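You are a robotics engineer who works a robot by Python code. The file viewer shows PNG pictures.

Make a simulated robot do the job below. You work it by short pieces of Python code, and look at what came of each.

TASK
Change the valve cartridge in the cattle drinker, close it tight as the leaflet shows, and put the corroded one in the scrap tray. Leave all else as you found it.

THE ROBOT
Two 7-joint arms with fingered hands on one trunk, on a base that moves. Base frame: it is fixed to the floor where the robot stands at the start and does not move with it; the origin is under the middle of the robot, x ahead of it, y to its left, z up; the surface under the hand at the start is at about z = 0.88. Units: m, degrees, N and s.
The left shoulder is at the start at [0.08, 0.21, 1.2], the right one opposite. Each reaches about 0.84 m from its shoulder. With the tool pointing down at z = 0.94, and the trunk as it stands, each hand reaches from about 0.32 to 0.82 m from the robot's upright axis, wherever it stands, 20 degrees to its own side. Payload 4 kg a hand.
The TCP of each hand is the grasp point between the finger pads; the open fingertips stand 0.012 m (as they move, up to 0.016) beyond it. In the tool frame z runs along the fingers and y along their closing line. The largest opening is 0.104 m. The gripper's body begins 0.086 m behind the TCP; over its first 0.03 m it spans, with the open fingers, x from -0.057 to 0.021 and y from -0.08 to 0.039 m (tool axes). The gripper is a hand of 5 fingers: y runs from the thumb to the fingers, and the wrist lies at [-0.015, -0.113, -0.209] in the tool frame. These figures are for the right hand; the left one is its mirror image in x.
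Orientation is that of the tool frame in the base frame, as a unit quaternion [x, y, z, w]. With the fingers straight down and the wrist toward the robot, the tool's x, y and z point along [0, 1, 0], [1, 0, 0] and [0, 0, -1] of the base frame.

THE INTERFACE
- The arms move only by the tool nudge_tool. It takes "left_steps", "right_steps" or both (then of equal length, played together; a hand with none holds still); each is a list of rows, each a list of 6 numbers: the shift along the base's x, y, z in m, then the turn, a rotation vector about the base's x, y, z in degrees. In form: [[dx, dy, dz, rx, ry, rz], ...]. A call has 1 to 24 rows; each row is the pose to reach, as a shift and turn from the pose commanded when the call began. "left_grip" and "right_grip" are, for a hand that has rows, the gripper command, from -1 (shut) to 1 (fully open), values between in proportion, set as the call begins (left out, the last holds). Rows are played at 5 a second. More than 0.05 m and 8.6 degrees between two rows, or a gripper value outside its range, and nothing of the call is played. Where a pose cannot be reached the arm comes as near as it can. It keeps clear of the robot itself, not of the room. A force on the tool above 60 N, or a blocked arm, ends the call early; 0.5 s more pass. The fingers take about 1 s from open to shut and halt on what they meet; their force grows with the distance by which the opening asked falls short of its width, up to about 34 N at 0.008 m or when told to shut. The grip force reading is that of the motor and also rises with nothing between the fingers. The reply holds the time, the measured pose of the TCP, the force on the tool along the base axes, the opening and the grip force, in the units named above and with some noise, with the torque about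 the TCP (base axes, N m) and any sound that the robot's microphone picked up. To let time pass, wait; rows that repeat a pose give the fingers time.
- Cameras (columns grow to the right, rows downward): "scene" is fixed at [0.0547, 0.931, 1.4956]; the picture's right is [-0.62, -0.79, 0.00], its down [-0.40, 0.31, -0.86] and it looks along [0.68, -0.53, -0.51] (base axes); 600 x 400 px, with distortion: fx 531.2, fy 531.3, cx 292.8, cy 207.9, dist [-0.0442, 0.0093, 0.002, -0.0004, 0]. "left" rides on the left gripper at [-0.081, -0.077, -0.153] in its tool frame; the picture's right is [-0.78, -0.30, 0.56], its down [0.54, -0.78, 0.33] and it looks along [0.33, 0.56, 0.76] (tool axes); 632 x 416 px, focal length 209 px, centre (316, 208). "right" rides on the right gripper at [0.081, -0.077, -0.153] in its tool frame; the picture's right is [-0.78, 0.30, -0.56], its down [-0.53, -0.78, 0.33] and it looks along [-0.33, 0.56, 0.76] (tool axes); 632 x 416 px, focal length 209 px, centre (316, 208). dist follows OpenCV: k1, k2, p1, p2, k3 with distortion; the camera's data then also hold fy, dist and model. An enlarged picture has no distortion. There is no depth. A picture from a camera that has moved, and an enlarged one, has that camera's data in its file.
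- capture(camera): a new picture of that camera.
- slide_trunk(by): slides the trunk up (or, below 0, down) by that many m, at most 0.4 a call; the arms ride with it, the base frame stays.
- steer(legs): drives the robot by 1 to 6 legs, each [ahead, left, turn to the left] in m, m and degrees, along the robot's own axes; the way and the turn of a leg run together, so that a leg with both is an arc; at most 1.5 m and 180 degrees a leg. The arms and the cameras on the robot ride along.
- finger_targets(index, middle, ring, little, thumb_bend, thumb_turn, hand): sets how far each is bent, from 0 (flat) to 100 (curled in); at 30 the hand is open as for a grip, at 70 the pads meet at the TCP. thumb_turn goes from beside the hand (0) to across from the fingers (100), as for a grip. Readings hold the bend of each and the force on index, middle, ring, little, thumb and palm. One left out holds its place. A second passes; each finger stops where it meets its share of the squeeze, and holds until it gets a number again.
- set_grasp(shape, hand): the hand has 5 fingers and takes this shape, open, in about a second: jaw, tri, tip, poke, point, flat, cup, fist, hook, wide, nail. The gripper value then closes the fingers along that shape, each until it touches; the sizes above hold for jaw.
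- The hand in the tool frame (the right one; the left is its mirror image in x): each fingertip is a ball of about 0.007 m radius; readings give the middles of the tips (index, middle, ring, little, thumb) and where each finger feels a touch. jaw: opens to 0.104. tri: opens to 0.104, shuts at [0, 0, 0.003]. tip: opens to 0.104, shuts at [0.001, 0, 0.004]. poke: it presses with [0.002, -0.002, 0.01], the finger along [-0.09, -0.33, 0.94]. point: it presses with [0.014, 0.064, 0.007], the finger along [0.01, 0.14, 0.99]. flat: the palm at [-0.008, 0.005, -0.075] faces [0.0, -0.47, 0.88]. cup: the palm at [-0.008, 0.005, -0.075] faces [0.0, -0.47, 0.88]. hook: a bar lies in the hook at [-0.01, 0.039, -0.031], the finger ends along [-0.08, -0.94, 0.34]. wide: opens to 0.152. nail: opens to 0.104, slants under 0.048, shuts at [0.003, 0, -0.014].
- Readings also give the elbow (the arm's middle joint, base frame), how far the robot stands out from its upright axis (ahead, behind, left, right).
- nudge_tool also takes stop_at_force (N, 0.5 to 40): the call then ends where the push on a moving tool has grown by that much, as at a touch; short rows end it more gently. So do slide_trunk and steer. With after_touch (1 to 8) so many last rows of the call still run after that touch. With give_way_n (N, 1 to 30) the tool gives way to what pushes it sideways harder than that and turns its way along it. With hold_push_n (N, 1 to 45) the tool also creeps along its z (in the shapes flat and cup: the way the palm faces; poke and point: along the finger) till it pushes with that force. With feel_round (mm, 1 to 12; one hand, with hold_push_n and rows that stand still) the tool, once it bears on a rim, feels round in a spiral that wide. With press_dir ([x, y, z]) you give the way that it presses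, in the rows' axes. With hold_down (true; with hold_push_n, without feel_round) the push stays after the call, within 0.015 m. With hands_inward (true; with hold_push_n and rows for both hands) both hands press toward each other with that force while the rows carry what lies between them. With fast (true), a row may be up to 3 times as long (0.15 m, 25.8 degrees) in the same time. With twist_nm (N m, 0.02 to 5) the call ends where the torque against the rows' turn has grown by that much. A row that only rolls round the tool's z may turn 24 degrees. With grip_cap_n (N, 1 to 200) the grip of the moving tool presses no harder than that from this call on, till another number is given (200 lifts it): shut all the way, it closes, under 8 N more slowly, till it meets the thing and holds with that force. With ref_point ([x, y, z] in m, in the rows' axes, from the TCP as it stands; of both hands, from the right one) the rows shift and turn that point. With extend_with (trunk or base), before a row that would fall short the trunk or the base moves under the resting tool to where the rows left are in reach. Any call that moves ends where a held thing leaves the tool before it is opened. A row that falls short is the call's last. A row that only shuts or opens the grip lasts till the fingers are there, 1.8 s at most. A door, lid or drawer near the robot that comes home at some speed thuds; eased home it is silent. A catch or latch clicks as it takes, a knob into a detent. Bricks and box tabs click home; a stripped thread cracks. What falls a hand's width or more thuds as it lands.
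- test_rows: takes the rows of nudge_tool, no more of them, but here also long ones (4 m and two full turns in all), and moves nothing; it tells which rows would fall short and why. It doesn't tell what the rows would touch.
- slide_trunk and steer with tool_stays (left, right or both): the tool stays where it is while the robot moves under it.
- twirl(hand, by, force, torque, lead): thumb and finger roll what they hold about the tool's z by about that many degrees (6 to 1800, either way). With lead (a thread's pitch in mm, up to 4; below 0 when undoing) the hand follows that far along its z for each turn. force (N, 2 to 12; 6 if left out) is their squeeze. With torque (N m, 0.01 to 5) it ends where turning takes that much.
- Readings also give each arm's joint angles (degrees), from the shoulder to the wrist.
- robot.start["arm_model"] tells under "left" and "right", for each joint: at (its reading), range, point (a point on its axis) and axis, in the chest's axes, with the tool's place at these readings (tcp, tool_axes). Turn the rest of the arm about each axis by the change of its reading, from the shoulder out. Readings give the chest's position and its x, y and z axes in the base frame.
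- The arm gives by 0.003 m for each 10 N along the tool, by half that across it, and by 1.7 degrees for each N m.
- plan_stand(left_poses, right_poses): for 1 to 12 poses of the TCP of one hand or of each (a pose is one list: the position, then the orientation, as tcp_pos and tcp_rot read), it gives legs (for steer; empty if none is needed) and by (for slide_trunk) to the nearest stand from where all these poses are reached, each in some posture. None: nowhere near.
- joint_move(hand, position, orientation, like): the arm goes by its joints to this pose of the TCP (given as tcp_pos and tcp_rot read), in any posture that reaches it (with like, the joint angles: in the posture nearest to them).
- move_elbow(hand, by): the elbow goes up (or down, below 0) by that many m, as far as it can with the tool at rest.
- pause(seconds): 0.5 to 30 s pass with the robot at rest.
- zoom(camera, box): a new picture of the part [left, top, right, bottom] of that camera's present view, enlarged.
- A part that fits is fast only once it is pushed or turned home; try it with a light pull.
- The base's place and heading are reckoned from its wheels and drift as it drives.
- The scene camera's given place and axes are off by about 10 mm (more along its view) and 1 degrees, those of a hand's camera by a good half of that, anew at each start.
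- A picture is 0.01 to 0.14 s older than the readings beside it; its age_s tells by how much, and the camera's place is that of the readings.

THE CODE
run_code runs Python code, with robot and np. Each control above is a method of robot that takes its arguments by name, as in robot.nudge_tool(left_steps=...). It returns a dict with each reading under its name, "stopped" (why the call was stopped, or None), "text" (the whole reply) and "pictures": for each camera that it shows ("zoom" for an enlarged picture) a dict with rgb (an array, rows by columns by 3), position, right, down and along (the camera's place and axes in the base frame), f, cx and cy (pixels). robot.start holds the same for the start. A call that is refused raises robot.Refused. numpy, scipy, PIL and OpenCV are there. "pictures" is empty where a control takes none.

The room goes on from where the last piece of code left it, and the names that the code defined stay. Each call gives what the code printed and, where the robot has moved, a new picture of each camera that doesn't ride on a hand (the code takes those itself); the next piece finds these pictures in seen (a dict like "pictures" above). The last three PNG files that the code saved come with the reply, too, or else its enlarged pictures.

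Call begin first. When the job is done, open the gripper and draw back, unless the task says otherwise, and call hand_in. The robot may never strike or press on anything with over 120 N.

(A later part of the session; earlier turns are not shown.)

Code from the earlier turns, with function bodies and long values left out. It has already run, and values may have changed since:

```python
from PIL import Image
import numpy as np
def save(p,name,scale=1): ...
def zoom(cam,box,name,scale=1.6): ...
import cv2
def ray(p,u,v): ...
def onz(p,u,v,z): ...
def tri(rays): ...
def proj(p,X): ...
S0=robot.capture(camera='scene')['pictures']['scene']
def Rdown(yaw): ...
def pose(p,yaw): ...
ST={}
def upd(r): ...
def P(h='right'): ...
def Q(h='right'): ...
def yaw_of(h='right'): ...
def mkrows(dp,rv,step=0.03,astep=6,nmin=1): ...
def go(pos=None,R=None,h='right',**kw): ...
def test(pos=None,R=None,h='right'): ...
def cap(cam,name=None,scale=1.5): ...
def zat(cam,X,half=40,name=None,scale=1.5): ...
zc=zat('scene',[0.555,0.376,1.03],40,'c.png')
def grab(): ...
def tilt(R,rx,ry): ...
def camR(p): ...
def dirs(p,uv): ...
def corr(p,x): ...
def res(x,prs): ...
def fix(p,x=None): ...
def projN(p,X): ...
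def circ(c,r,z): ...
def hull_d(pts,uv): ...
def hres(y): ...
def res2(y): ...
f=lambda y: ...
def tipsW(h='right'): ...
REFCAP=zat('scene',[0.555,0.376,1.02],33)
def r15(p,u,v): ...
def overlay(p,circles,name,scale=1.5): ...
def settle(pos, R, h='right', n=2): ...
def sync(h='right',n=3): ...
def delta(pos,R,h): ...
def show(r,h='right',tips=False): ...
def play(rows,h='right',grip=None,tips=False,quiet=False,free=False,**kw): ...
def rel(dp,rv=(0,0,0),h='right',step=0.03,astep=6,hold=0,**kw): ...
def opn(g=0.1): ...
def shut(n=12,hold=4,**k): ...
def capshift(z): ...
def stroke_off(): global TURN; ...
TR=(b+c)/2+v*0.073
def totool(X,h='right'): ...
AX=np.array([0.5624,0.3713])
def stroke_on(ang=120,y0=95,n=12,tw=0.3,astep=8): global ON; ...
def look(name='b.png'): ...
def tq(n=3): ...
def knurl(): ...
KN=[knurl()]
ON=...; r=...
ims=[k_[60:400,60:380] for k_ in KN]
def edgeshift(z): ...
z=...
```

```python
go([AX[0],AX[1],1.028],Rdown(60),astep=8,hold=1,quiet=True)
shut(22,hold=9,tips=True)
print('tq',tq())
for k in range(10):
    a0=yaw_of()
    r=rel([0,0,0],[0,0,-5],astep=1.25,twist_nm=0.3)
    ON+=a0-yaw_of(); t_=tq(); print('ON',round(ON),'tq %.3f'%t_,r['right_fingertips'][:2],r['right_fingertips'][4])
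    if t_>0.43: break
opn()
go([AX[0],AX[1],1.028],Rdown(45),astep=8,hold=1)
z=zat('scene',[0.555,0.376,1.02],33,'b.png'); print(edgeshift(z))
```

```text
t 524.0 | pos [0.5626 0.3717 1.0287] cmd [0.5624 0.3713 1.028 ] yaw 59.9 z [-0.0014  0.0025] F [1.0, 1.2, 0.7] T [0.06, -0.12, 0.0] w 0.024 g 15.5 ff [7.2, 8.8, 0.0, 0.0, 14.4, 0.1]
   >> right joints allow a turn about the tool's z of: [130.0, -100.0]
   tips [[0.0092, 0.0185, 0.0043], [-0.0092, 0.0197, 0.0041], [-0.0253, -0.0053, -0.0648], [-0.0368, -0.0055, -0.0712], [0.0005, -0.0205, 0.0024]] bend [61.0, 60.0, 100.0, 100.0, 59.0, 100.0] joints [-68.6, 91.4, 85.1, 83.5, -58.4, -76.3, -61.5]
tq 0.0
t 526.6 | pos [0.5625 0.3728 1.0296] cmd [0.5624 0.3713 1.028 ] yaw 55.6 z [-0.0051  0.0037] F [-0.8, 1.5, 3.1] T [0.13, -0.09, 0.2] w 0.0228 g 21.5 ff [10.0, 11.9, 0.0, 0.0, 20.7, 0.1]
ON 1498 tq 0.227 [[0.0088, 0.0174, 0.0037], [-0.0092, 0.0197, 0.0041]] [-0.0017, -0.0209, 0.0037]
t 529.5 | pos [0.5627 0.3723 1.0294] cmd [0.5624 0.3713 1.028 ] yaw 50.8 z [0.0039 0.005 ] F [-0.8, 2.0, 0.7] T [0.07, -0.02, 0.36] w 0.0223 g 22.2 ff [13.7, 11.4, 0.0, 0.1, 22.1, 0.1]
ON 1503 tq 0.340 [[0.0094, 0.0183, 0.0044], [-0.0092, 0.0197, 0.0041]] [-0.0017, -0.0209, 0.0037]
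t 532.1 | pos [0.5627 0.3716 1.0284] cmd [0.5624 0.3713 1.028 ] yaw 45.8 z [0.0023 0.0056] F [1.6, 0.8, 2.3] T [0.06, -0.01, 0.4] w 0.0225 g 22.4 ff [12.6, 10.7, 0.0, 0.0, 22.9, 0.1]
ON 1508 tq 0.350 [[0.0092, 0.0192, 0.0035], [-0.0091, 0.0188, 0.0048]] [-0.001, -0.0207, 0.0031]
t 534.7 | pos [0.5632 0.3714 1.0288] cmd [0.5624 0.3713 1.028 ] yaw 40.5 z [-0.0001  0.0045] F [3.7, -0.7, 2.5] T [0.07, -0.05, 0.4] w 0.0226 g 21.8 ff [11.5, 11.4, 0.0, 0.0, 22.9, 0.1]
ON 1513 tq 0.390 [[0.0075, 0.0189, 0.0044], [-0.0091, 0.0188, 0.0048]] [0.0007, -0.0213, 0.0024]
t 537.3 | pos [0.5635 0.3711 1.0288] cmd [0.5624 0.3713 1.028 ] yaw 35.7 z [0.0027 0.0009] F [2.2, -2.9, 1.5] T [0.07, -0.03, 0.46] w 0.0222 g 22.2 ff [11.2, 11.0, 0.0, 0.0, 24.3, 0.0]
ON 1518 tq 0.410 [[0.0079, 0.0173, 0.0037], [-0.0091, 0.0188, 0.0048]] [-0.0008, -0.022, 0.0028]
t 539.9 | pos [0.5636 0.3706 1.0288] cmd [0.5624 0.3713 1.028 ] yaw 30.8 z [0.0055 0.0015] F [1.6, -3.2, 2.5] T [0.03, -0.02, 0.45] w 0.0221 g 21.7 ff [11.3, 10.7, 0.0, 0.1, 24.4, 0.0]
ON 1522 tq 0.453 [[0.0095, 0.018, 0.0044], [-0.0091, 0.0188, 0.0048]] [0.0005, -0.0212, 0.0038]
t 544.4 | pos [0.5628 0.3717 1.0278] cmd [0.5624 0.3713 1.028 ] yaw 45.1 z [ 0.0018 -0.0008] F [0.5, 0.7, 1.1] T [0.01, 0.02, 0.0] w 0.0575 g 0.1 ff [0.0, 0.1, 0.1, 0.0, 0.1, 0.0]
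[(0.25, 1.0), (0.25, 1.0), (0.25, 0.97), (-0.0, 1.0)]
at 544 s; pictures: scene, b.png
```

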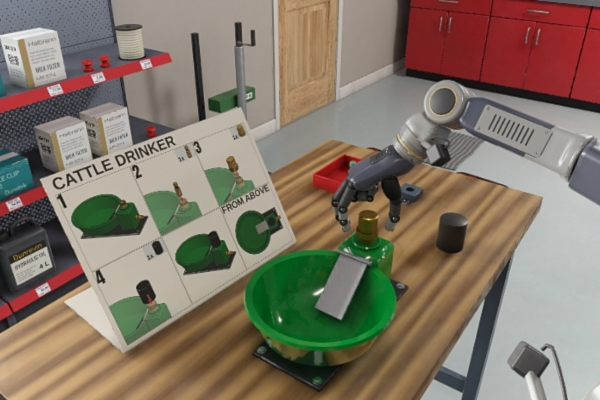

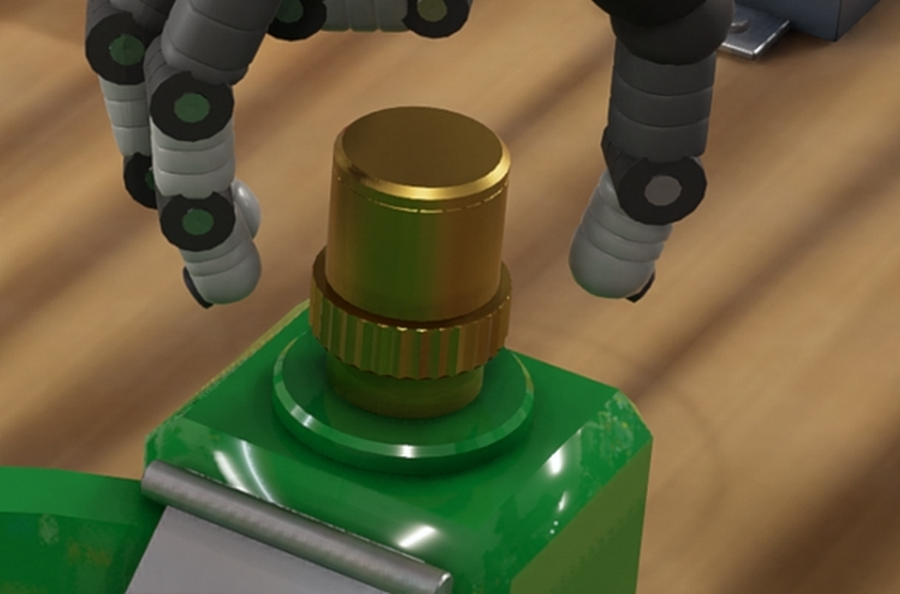

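```python
rel([0,0,0.07],step=0.015)
rel([0,0,0],grip=1,hold=1,quiet=True)
go([0.555,0.12,1.09],Rdown(16),step=0.025)
go([0.555,0.12,0.975],Rdown(16),step=0.02,hold=2,tips=True)
d1=fix(zat('right',[0.555,0.12,0.92],55))
overlay(d1,[((0.555,0.12),0.0277,0.9405),((0.555,0.12),0.0277,0.878)],'a.png')
```

```text
t 545.7 | pos [0.5624 0.3718 1.0967] cmd [0.5624 0.3714 1.0977] yaw 45.0 z [-0.0008 -0.0018] F [0.5, -0.7, 0.7] T [0.01, 0.03, 0.01] w 0.0575 g 0.0 ff [0.0, 0.0, 0.0, 0.0, 0.0, 0.0]
t 554.0 | pos [0.5559 0.1208 1.0918] cmd [0.5552 0.1202 1.0905] yaw 16.1 z [0.002 0.006] F [0.3, 0.5, 0.8] T [-0.03, 0.02, -0.05] w 0.097 g 0.0 ff [0.1, 0.0, 0.0, 0.0, 0.1, 0.1]
t 555.9 | pos [0.5547 0.1204 0.9742] cmd [0.5549 0.1201 0.9748] yaw 16.1 z [0.0008 0.0044] F [0.1, 0.5, 0.8] T [-0.02, 0.02, 0.03] w 0.097 g 0.0 ff [0.0, 0.1, 0.0, 0.0, 0.1, 0.1]
   >> right joints allow a turn about the tool's z of: [200.0, -130.0]
   tips [[0.0093, 0.0571, 0.0025], [-0.0092, 0.0591, 0.0034], [-0.0251, -0.0067, -0.0545], [-0.0367, -0.0088, -0.0618], [-0.0009, -0.0587, 0.0021]] bend [31.0, 30.0, 95.0, 96.0, 34.0, 97.0] joints [-66.6, 82.2, 91.6, 121.6, -50.9, -72.4, -59.3]
at 556 s; pictures: scene, a.png
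```

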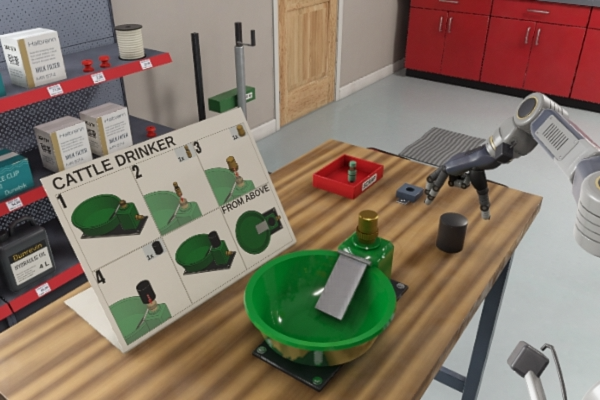

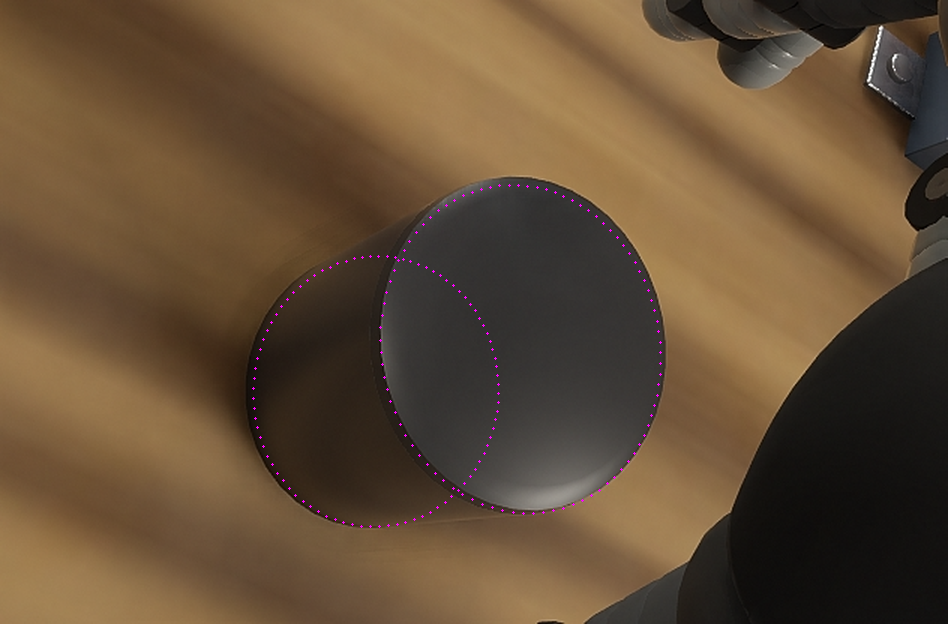

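```python
go([0.555,0.1207,0.9265],Rdown(16),step=0.01,hold=2)
shut(15,hold=7,tips=True)
rel([0,0,0.03],step=0.006)
go([0.555,0.12,1.12],Rdown(16),step=0.025)
go([0.5626,0.3713,1.12],Rdown(45.5),step=0.025)
go([0.5626,0.3713,1.102],Rdown(45.5),step=0.006,hold=2,tips=True)
zat('scene',[0.555,0.376,1.05],50,'a.png')
zat('right',[AX[0],AX[1],1.06],60,'b.png')
```

```text
t 559.8 | pos [0.5543 0.12   0.9264] cmd [0.5548 0.1205 0.9265] yaw 16.1 z [0.0008 0.0044] F [-0.7, -0.1, 1.0] T [0.06, -0.02, 0.01] w 0.097 g 0.1 ff [0.0, 0.0, 0.1, 0.0, 0.0, 0.1]
t 563.9 | pos [0.5543 0.12   0.9265] cmd [0.5548 0.1205 0.9265] yaw 16.1 z [0.0008 0.0044] F [-0.9, -0.4, 0.7] T [0.02, 0.0, -0.02] w 0.0604 g 15.3 ff [1.0, 10.3, 0.1, 0.0, 11.4, 0.1]
   >> right joints allow a turn about the tool's z of: [200.0, -130.0]
   tips [[0.0082, 0.0401, 0.0067], [-0.0091, 0.0313, 0.0039], [-0.0248, -0.0052, -0.0665], [-0.0375, -0.0062, -0.0695], [-0.0004, -0.0306, 0.0028]] bend [40.0, 51.0, 100.0, 100.0, 52.0, 100.0] joints [-67.7, 75.9, 100.5, 119.7, -40.6, -67.7, -60.6]
t 565.4 | pos [0.5543 0.1211 0.9567] cmd [0.5547 0.1207 0.9565] yaw 15.5 z [-0.0052 -0.0036] F [-0.3, -0.7, 0.0] T [-0.02, -0.02, 0.03] w 0.0607 g 15.1 ff [0.9, 10.6, 0.1, 0.1, 11.6, 0.0]
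t 567.2 | pos [0.5559 0.1199 1.1214] cmd [0.5552 0.12   1.1204] yaw 16.1 z [-0.002 -0.006] F [0.0, 0.2, 0.2] T [0.04, -0.01, 0.03] w 0.06 g 15.0 ff [0.9, 9.9, 0.1, 0.1, 10.8, 0.0]
t 569.8 | pos [0.5624 0.3727 1.119 ] cmd [0.5625 0.3717 1.1198] yaw 45.4 z [ 0.0003 -0.0045] F [0.6, -0.9, -0.9] T [0.04, 0.01, 0.02] w 0.0598 g 14.7 ff [0.8, 9.9, 0.0, 0.1, 10.7, 0.1]
t 571.0 | pos [0.5626 0.3707 1.1031] cmd [0.5626 0.3711 1.1023] yaw 45.4 z [ 0.0011 -0.0026] F [1.0, -0.2, -0.1] T [0.0, -0.01, 0.02] w 0.0599 g 15.4 ff [0.7, 10.0, 0.0, 0.0, 10.9, 0.0]
   >> right joints allow a turn about the tool's z of: [110.0, -110.0]
   tips [[0.0075, 0.0411, 0.0074], [-0.0083, 0.0315, 0.0038], [-0.0248, -0.0052, -0.0665], [-0.0375, -0.0062, -0.0695], [0.0003, -0.031, 0.0029]] bend [40.0, 51.0, 100.0, 100.0, 52.0, 100.0] joints [-70.6, 92.4, 70.5, 82.3, -65.9, -81.0, -39.3]
at 571 s; pictures: scene, a.png, b.png
```

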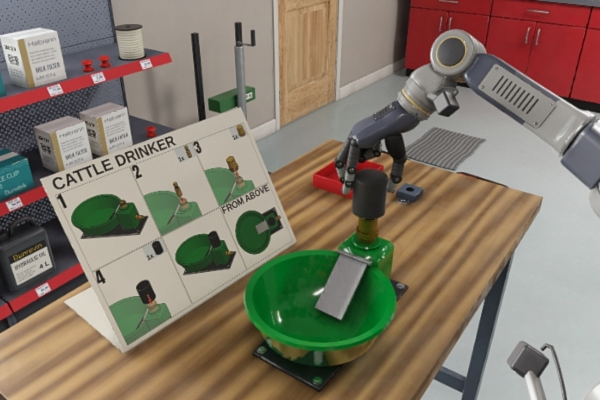

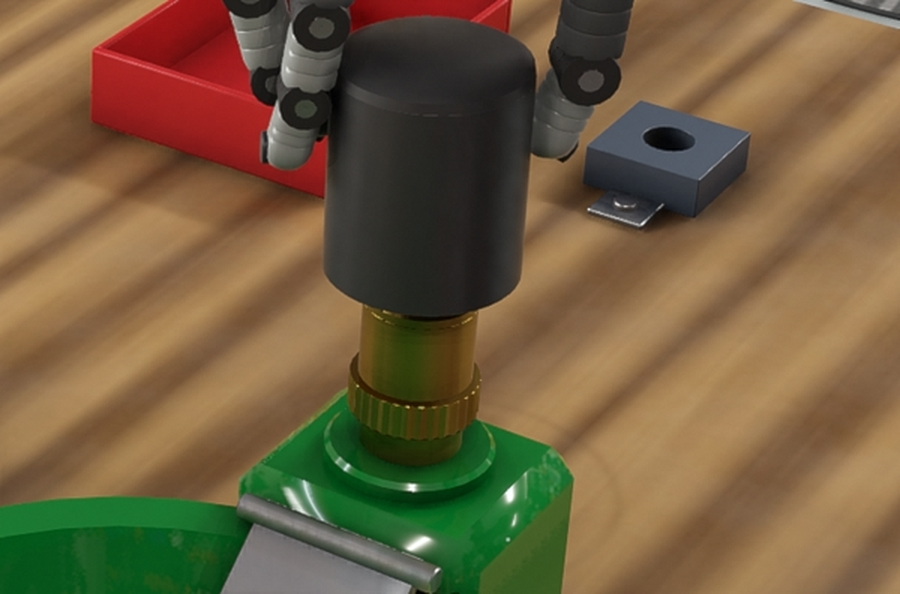

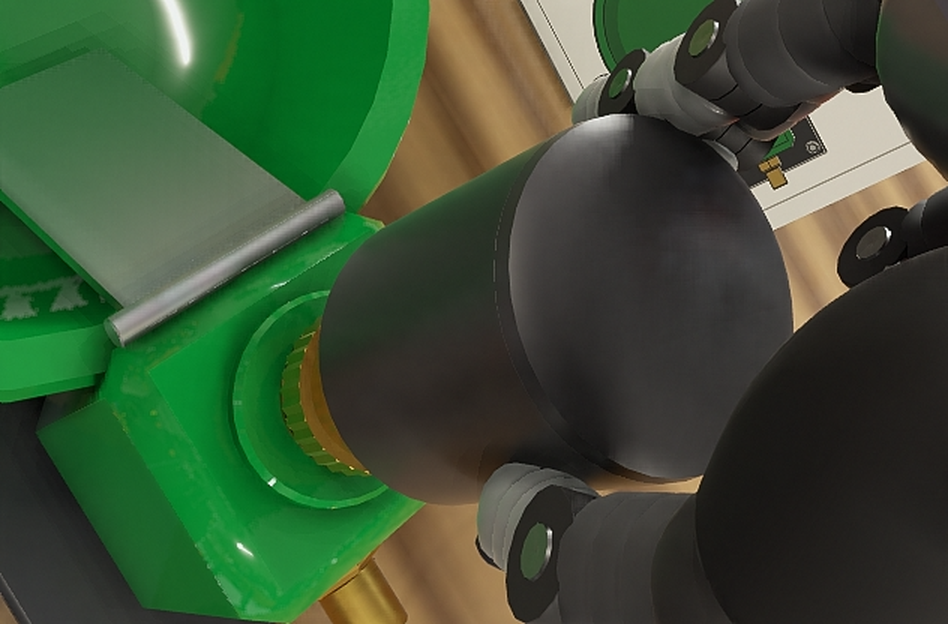

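```python
rel([0,0,-0.052],step=0.004,stop_at_force=3)
zat('scene',[0.555,0.376,1.04],50,'a.png')
d2=fix(zat('right',[AX[0],AX[1],1.02],50,'b.png'))
```

```text
t 574.1 | pos [0.5629 0.3718 1.0498] cmd [0.5627 0.3713 1.0502] yaw 45.4 z [ 0.0011 -0.0026] F [-0.3, 0.4, 0.0] T [0.01, 0.01, 0.0] w 0.0599 g 14.8 ff [0.5, 10.2, 0.1, 0.0, 10.7, 0.0]
at 574 s; pictures: scene, a.png, b.png
```

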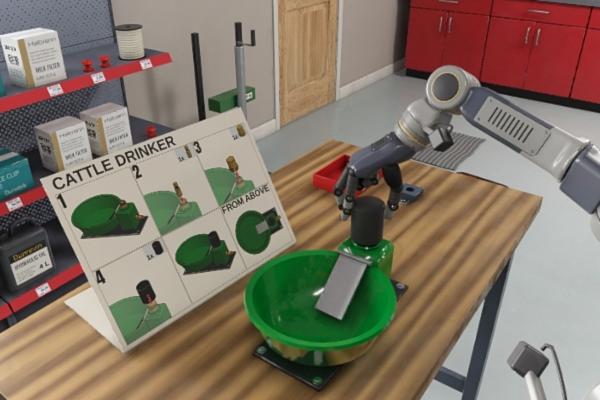

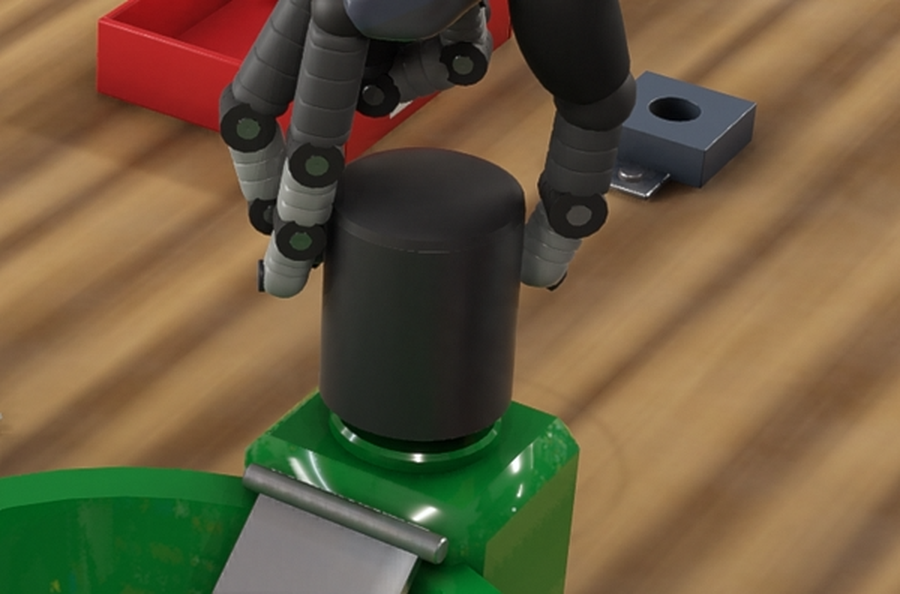

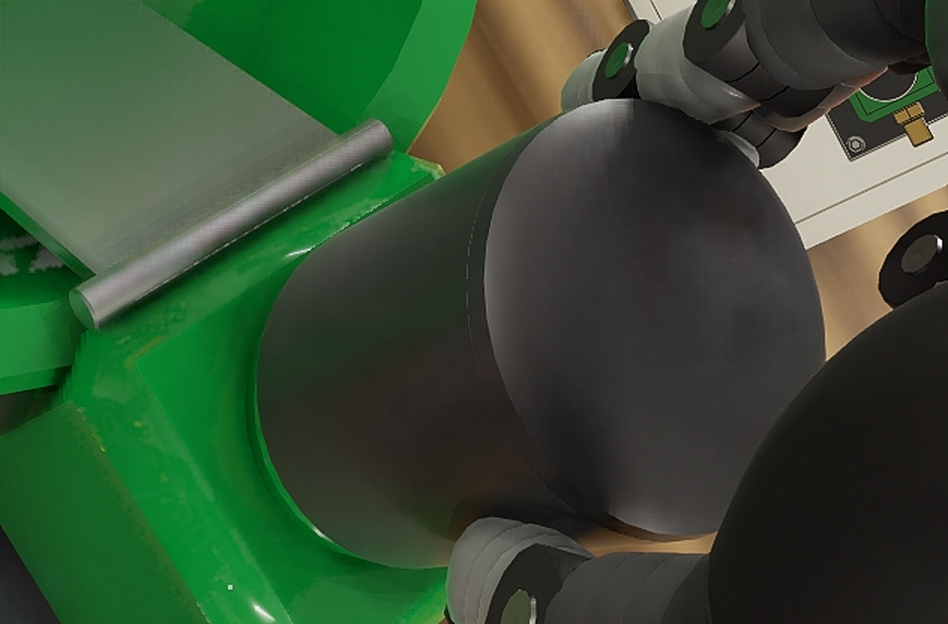

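```python
rel([0,0,-0.02],step=0.001,stop_at_force=4,tips=True)
zat('scene',[0.555,0.376,1.04],50,'a.png')
d2=fix(zat('right',[AX[0],AX[1],1.02],50,'b.png'))
```

```text
t 578.0 | pos [0.5632 0.3703 1.0378] cmd [0.5627 0.3713 1.0378] yaw 45.1 z [-0.0008 -0.0018] F [0.3, -2.6, 1.0] T [0.0, -0.02, -0.12] w 0.0607 g 15.0 ff [1.0, 11.0, 0.0, 0.1, 12.5, 0.0]
   >> right joints allow a turn about the tool's z of: [120.0, -110.0]
   >> heard: snap
   >> stopped in row 17 (right hand): the force on the tool changed by as much as was asked; the commanded pose now lies on the row's line, as far along as the tool got
   tips [[0.008, 0.0393, 0.0081], [-0.0084, 0.0308, 0.0034], [-0.0248, -0.0052, -0.0665], [-0.0375, -0.0062, -0.0695], [-0.0002, -0.0324, 0.0032]] bend [41.0, 52.0, 100.0, 100.0, 52.0, 100.0] joints [-72.2, 85.8, 76.5, 85.2, -60.4, -74.8, -41.7]
at 578 s; pictures: scene, a.png, b.png
```

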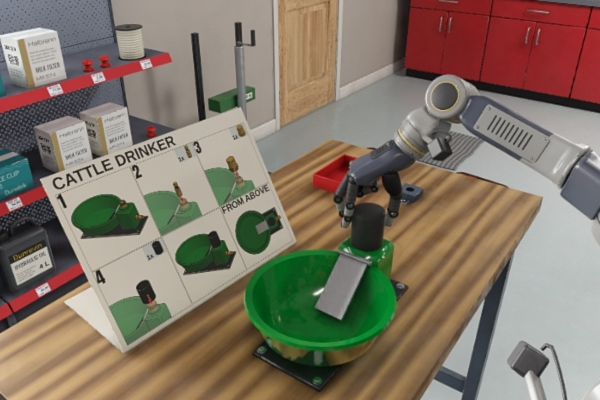

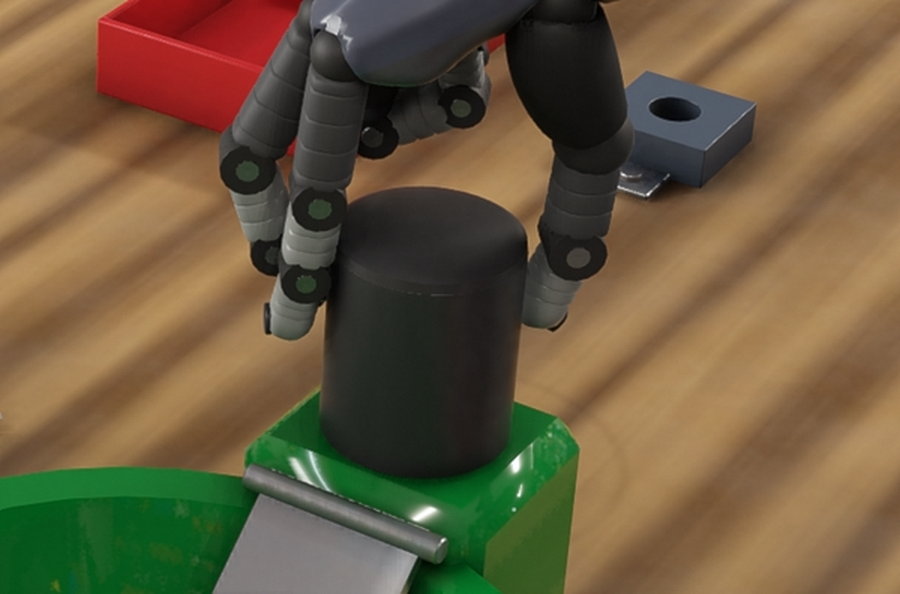

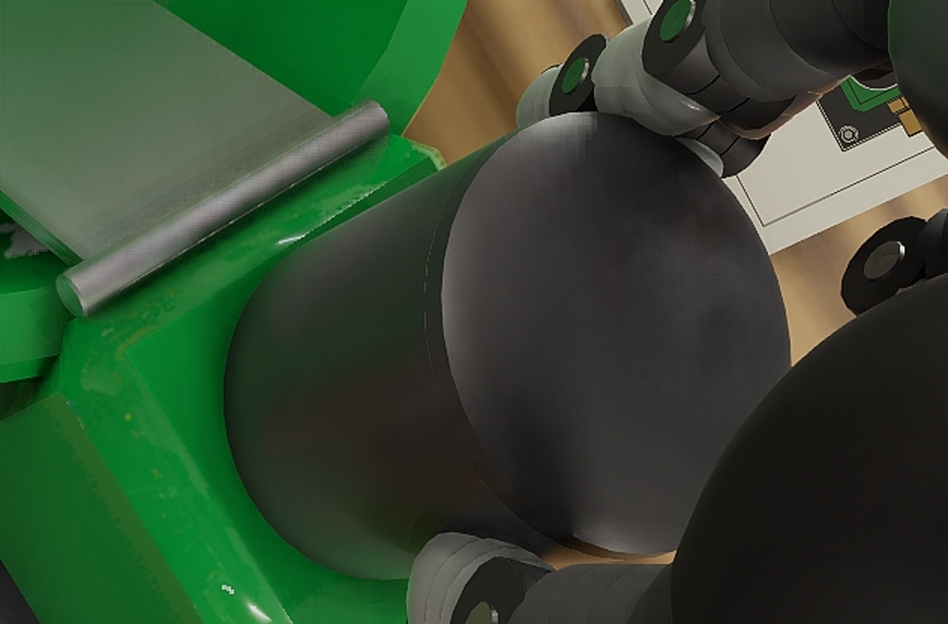

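```python
rel([0,0,-0.003],step=0.0005,stop_at_force=5)
rel([0,0,0],grip=1,hold=4)
rel([0,0,0.10],step=0.015)
go([0.50,0.20,1.18],Rdown(25),step=0.025,hold=2,tips=True)
ze=zat('scene',[0.555,0.376,1.03],40)
Image.fromarray(np.hstack([zc['rgb'],ze['rgb']])).save('a.png')
zat('scene',[TR[0],TR[1],0.92],45,'b.png')
fin=cap('scene')
Image.fromarray(np.hstack([S0['rgb'],fin['rgb']])).save('c.png')
```

```text
t 579.4 | pos [0.5629 0.3703 1.0359] cmd [0.5627 0.3713 1.0348] yaw 45.2 z [0.0026 0.0011] F [0.3, -2.4, 5.0] T [-0.03, -0.03, -0.13] w 0.0607 g 14.9 ff [1.1, 11.1, 0.0, 0.0, 13.1, 0.0]
t 586.2 | pos [0.5631 0.3716 1.0376] cmd [0.5627 0.3713 1.0348] yaw 45.2 z [ 0.0037 -0.0015] F [-0.7, -0.8, -1.3] T [-0.01, 0.02, -0.02] w 0.0986 g 0.1 ff [0.1, 0.0, 0.0, 0.0, 0.0, 0.0]
t 588.1 | pos [0.5626 0.3719 1.1326] cmd [0.5627 0.3715 1.1343] yaw 45.2 z [ 0.0003 -0.0045] F [0.1, 0.0, 0.0] T [-0.01, 0.0, 0.01] w 0.0986 g 0.1 ff [0.0, 0.0, 0.0, 0.0, 0.0, 0.1]
t 590.4 | pos [0.5012 0.2007 1.1801] cmd [0.5003 0.2002 1.18  ] yaw 25.1 z [-0.0011 -0.0017] F [0.0, 0.5, -0.1] T [-0.02, -0.01, 0.01] w 0.0989 g 0.1 ff [0.1, 0.0, 0.0, 0.0, 0.0, 0.1]
   >> right joints allow a turn about the tool's z of: [100.0, 0.0]
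   tips [[0.0082, 0.0583, 0.0028], [-0.0074, 0.0591, 0.0037], [-0.0249, -0.007, -0.0552], [-0.0368, -0.0078, -0.062], [-0.0007, -0.0595, 0.0005]] bend [30.0, 30.0, 95.0, 96.0, 33.0, 97.0] joints [-73.3, 95.6, 48.6, 110.2, -82.6, -101.0, -43.1]
at 590 s; pictures: scene, a.png, b.png, c.png
```

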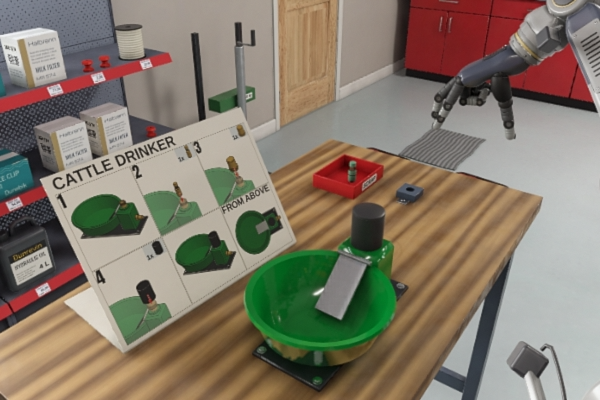

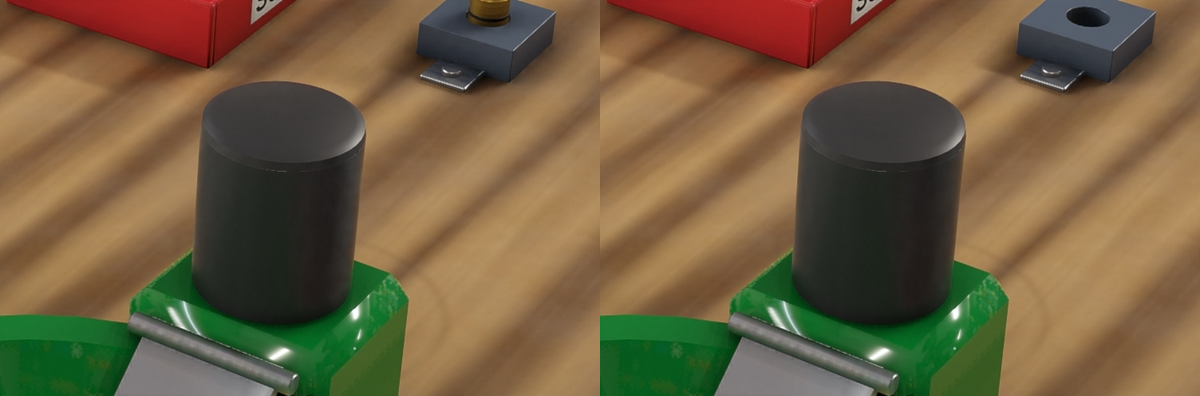

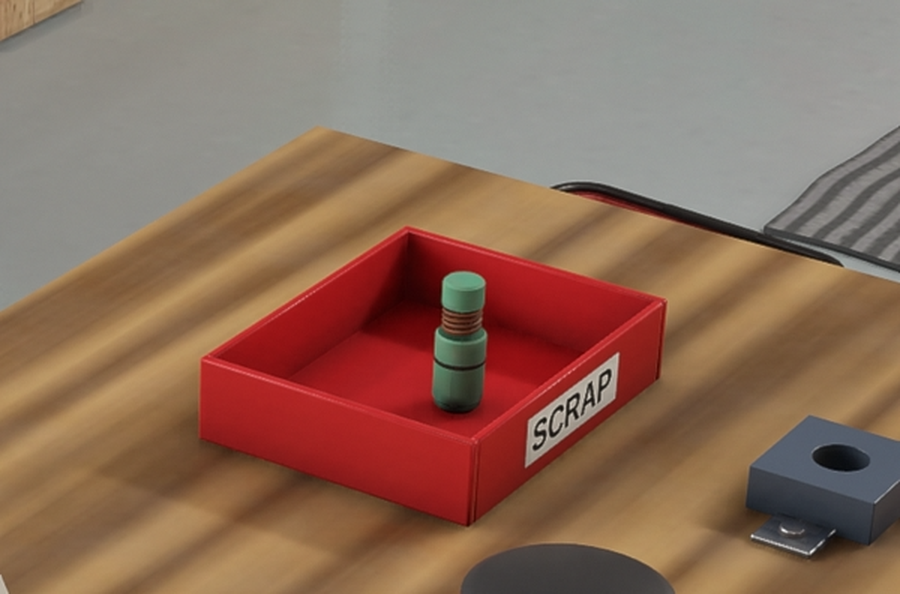

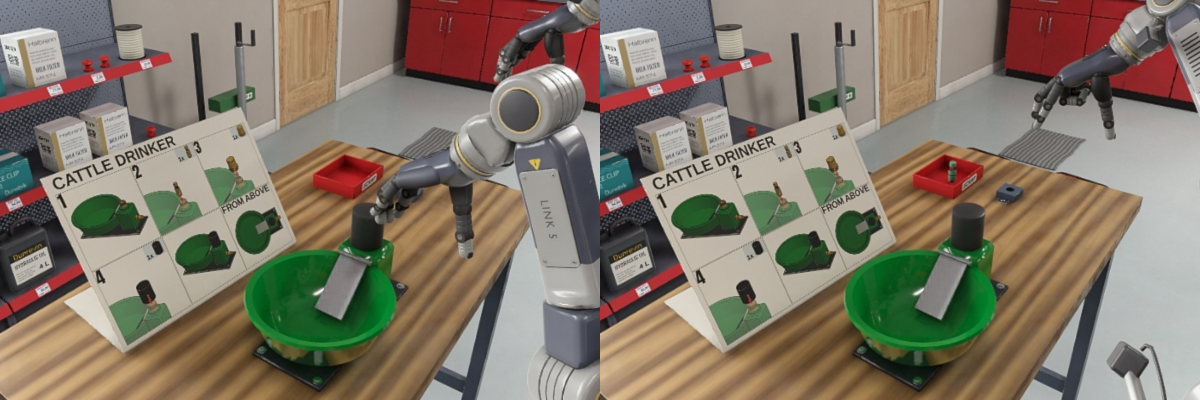

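Request:
hand_in()

```text
Handed in.
```

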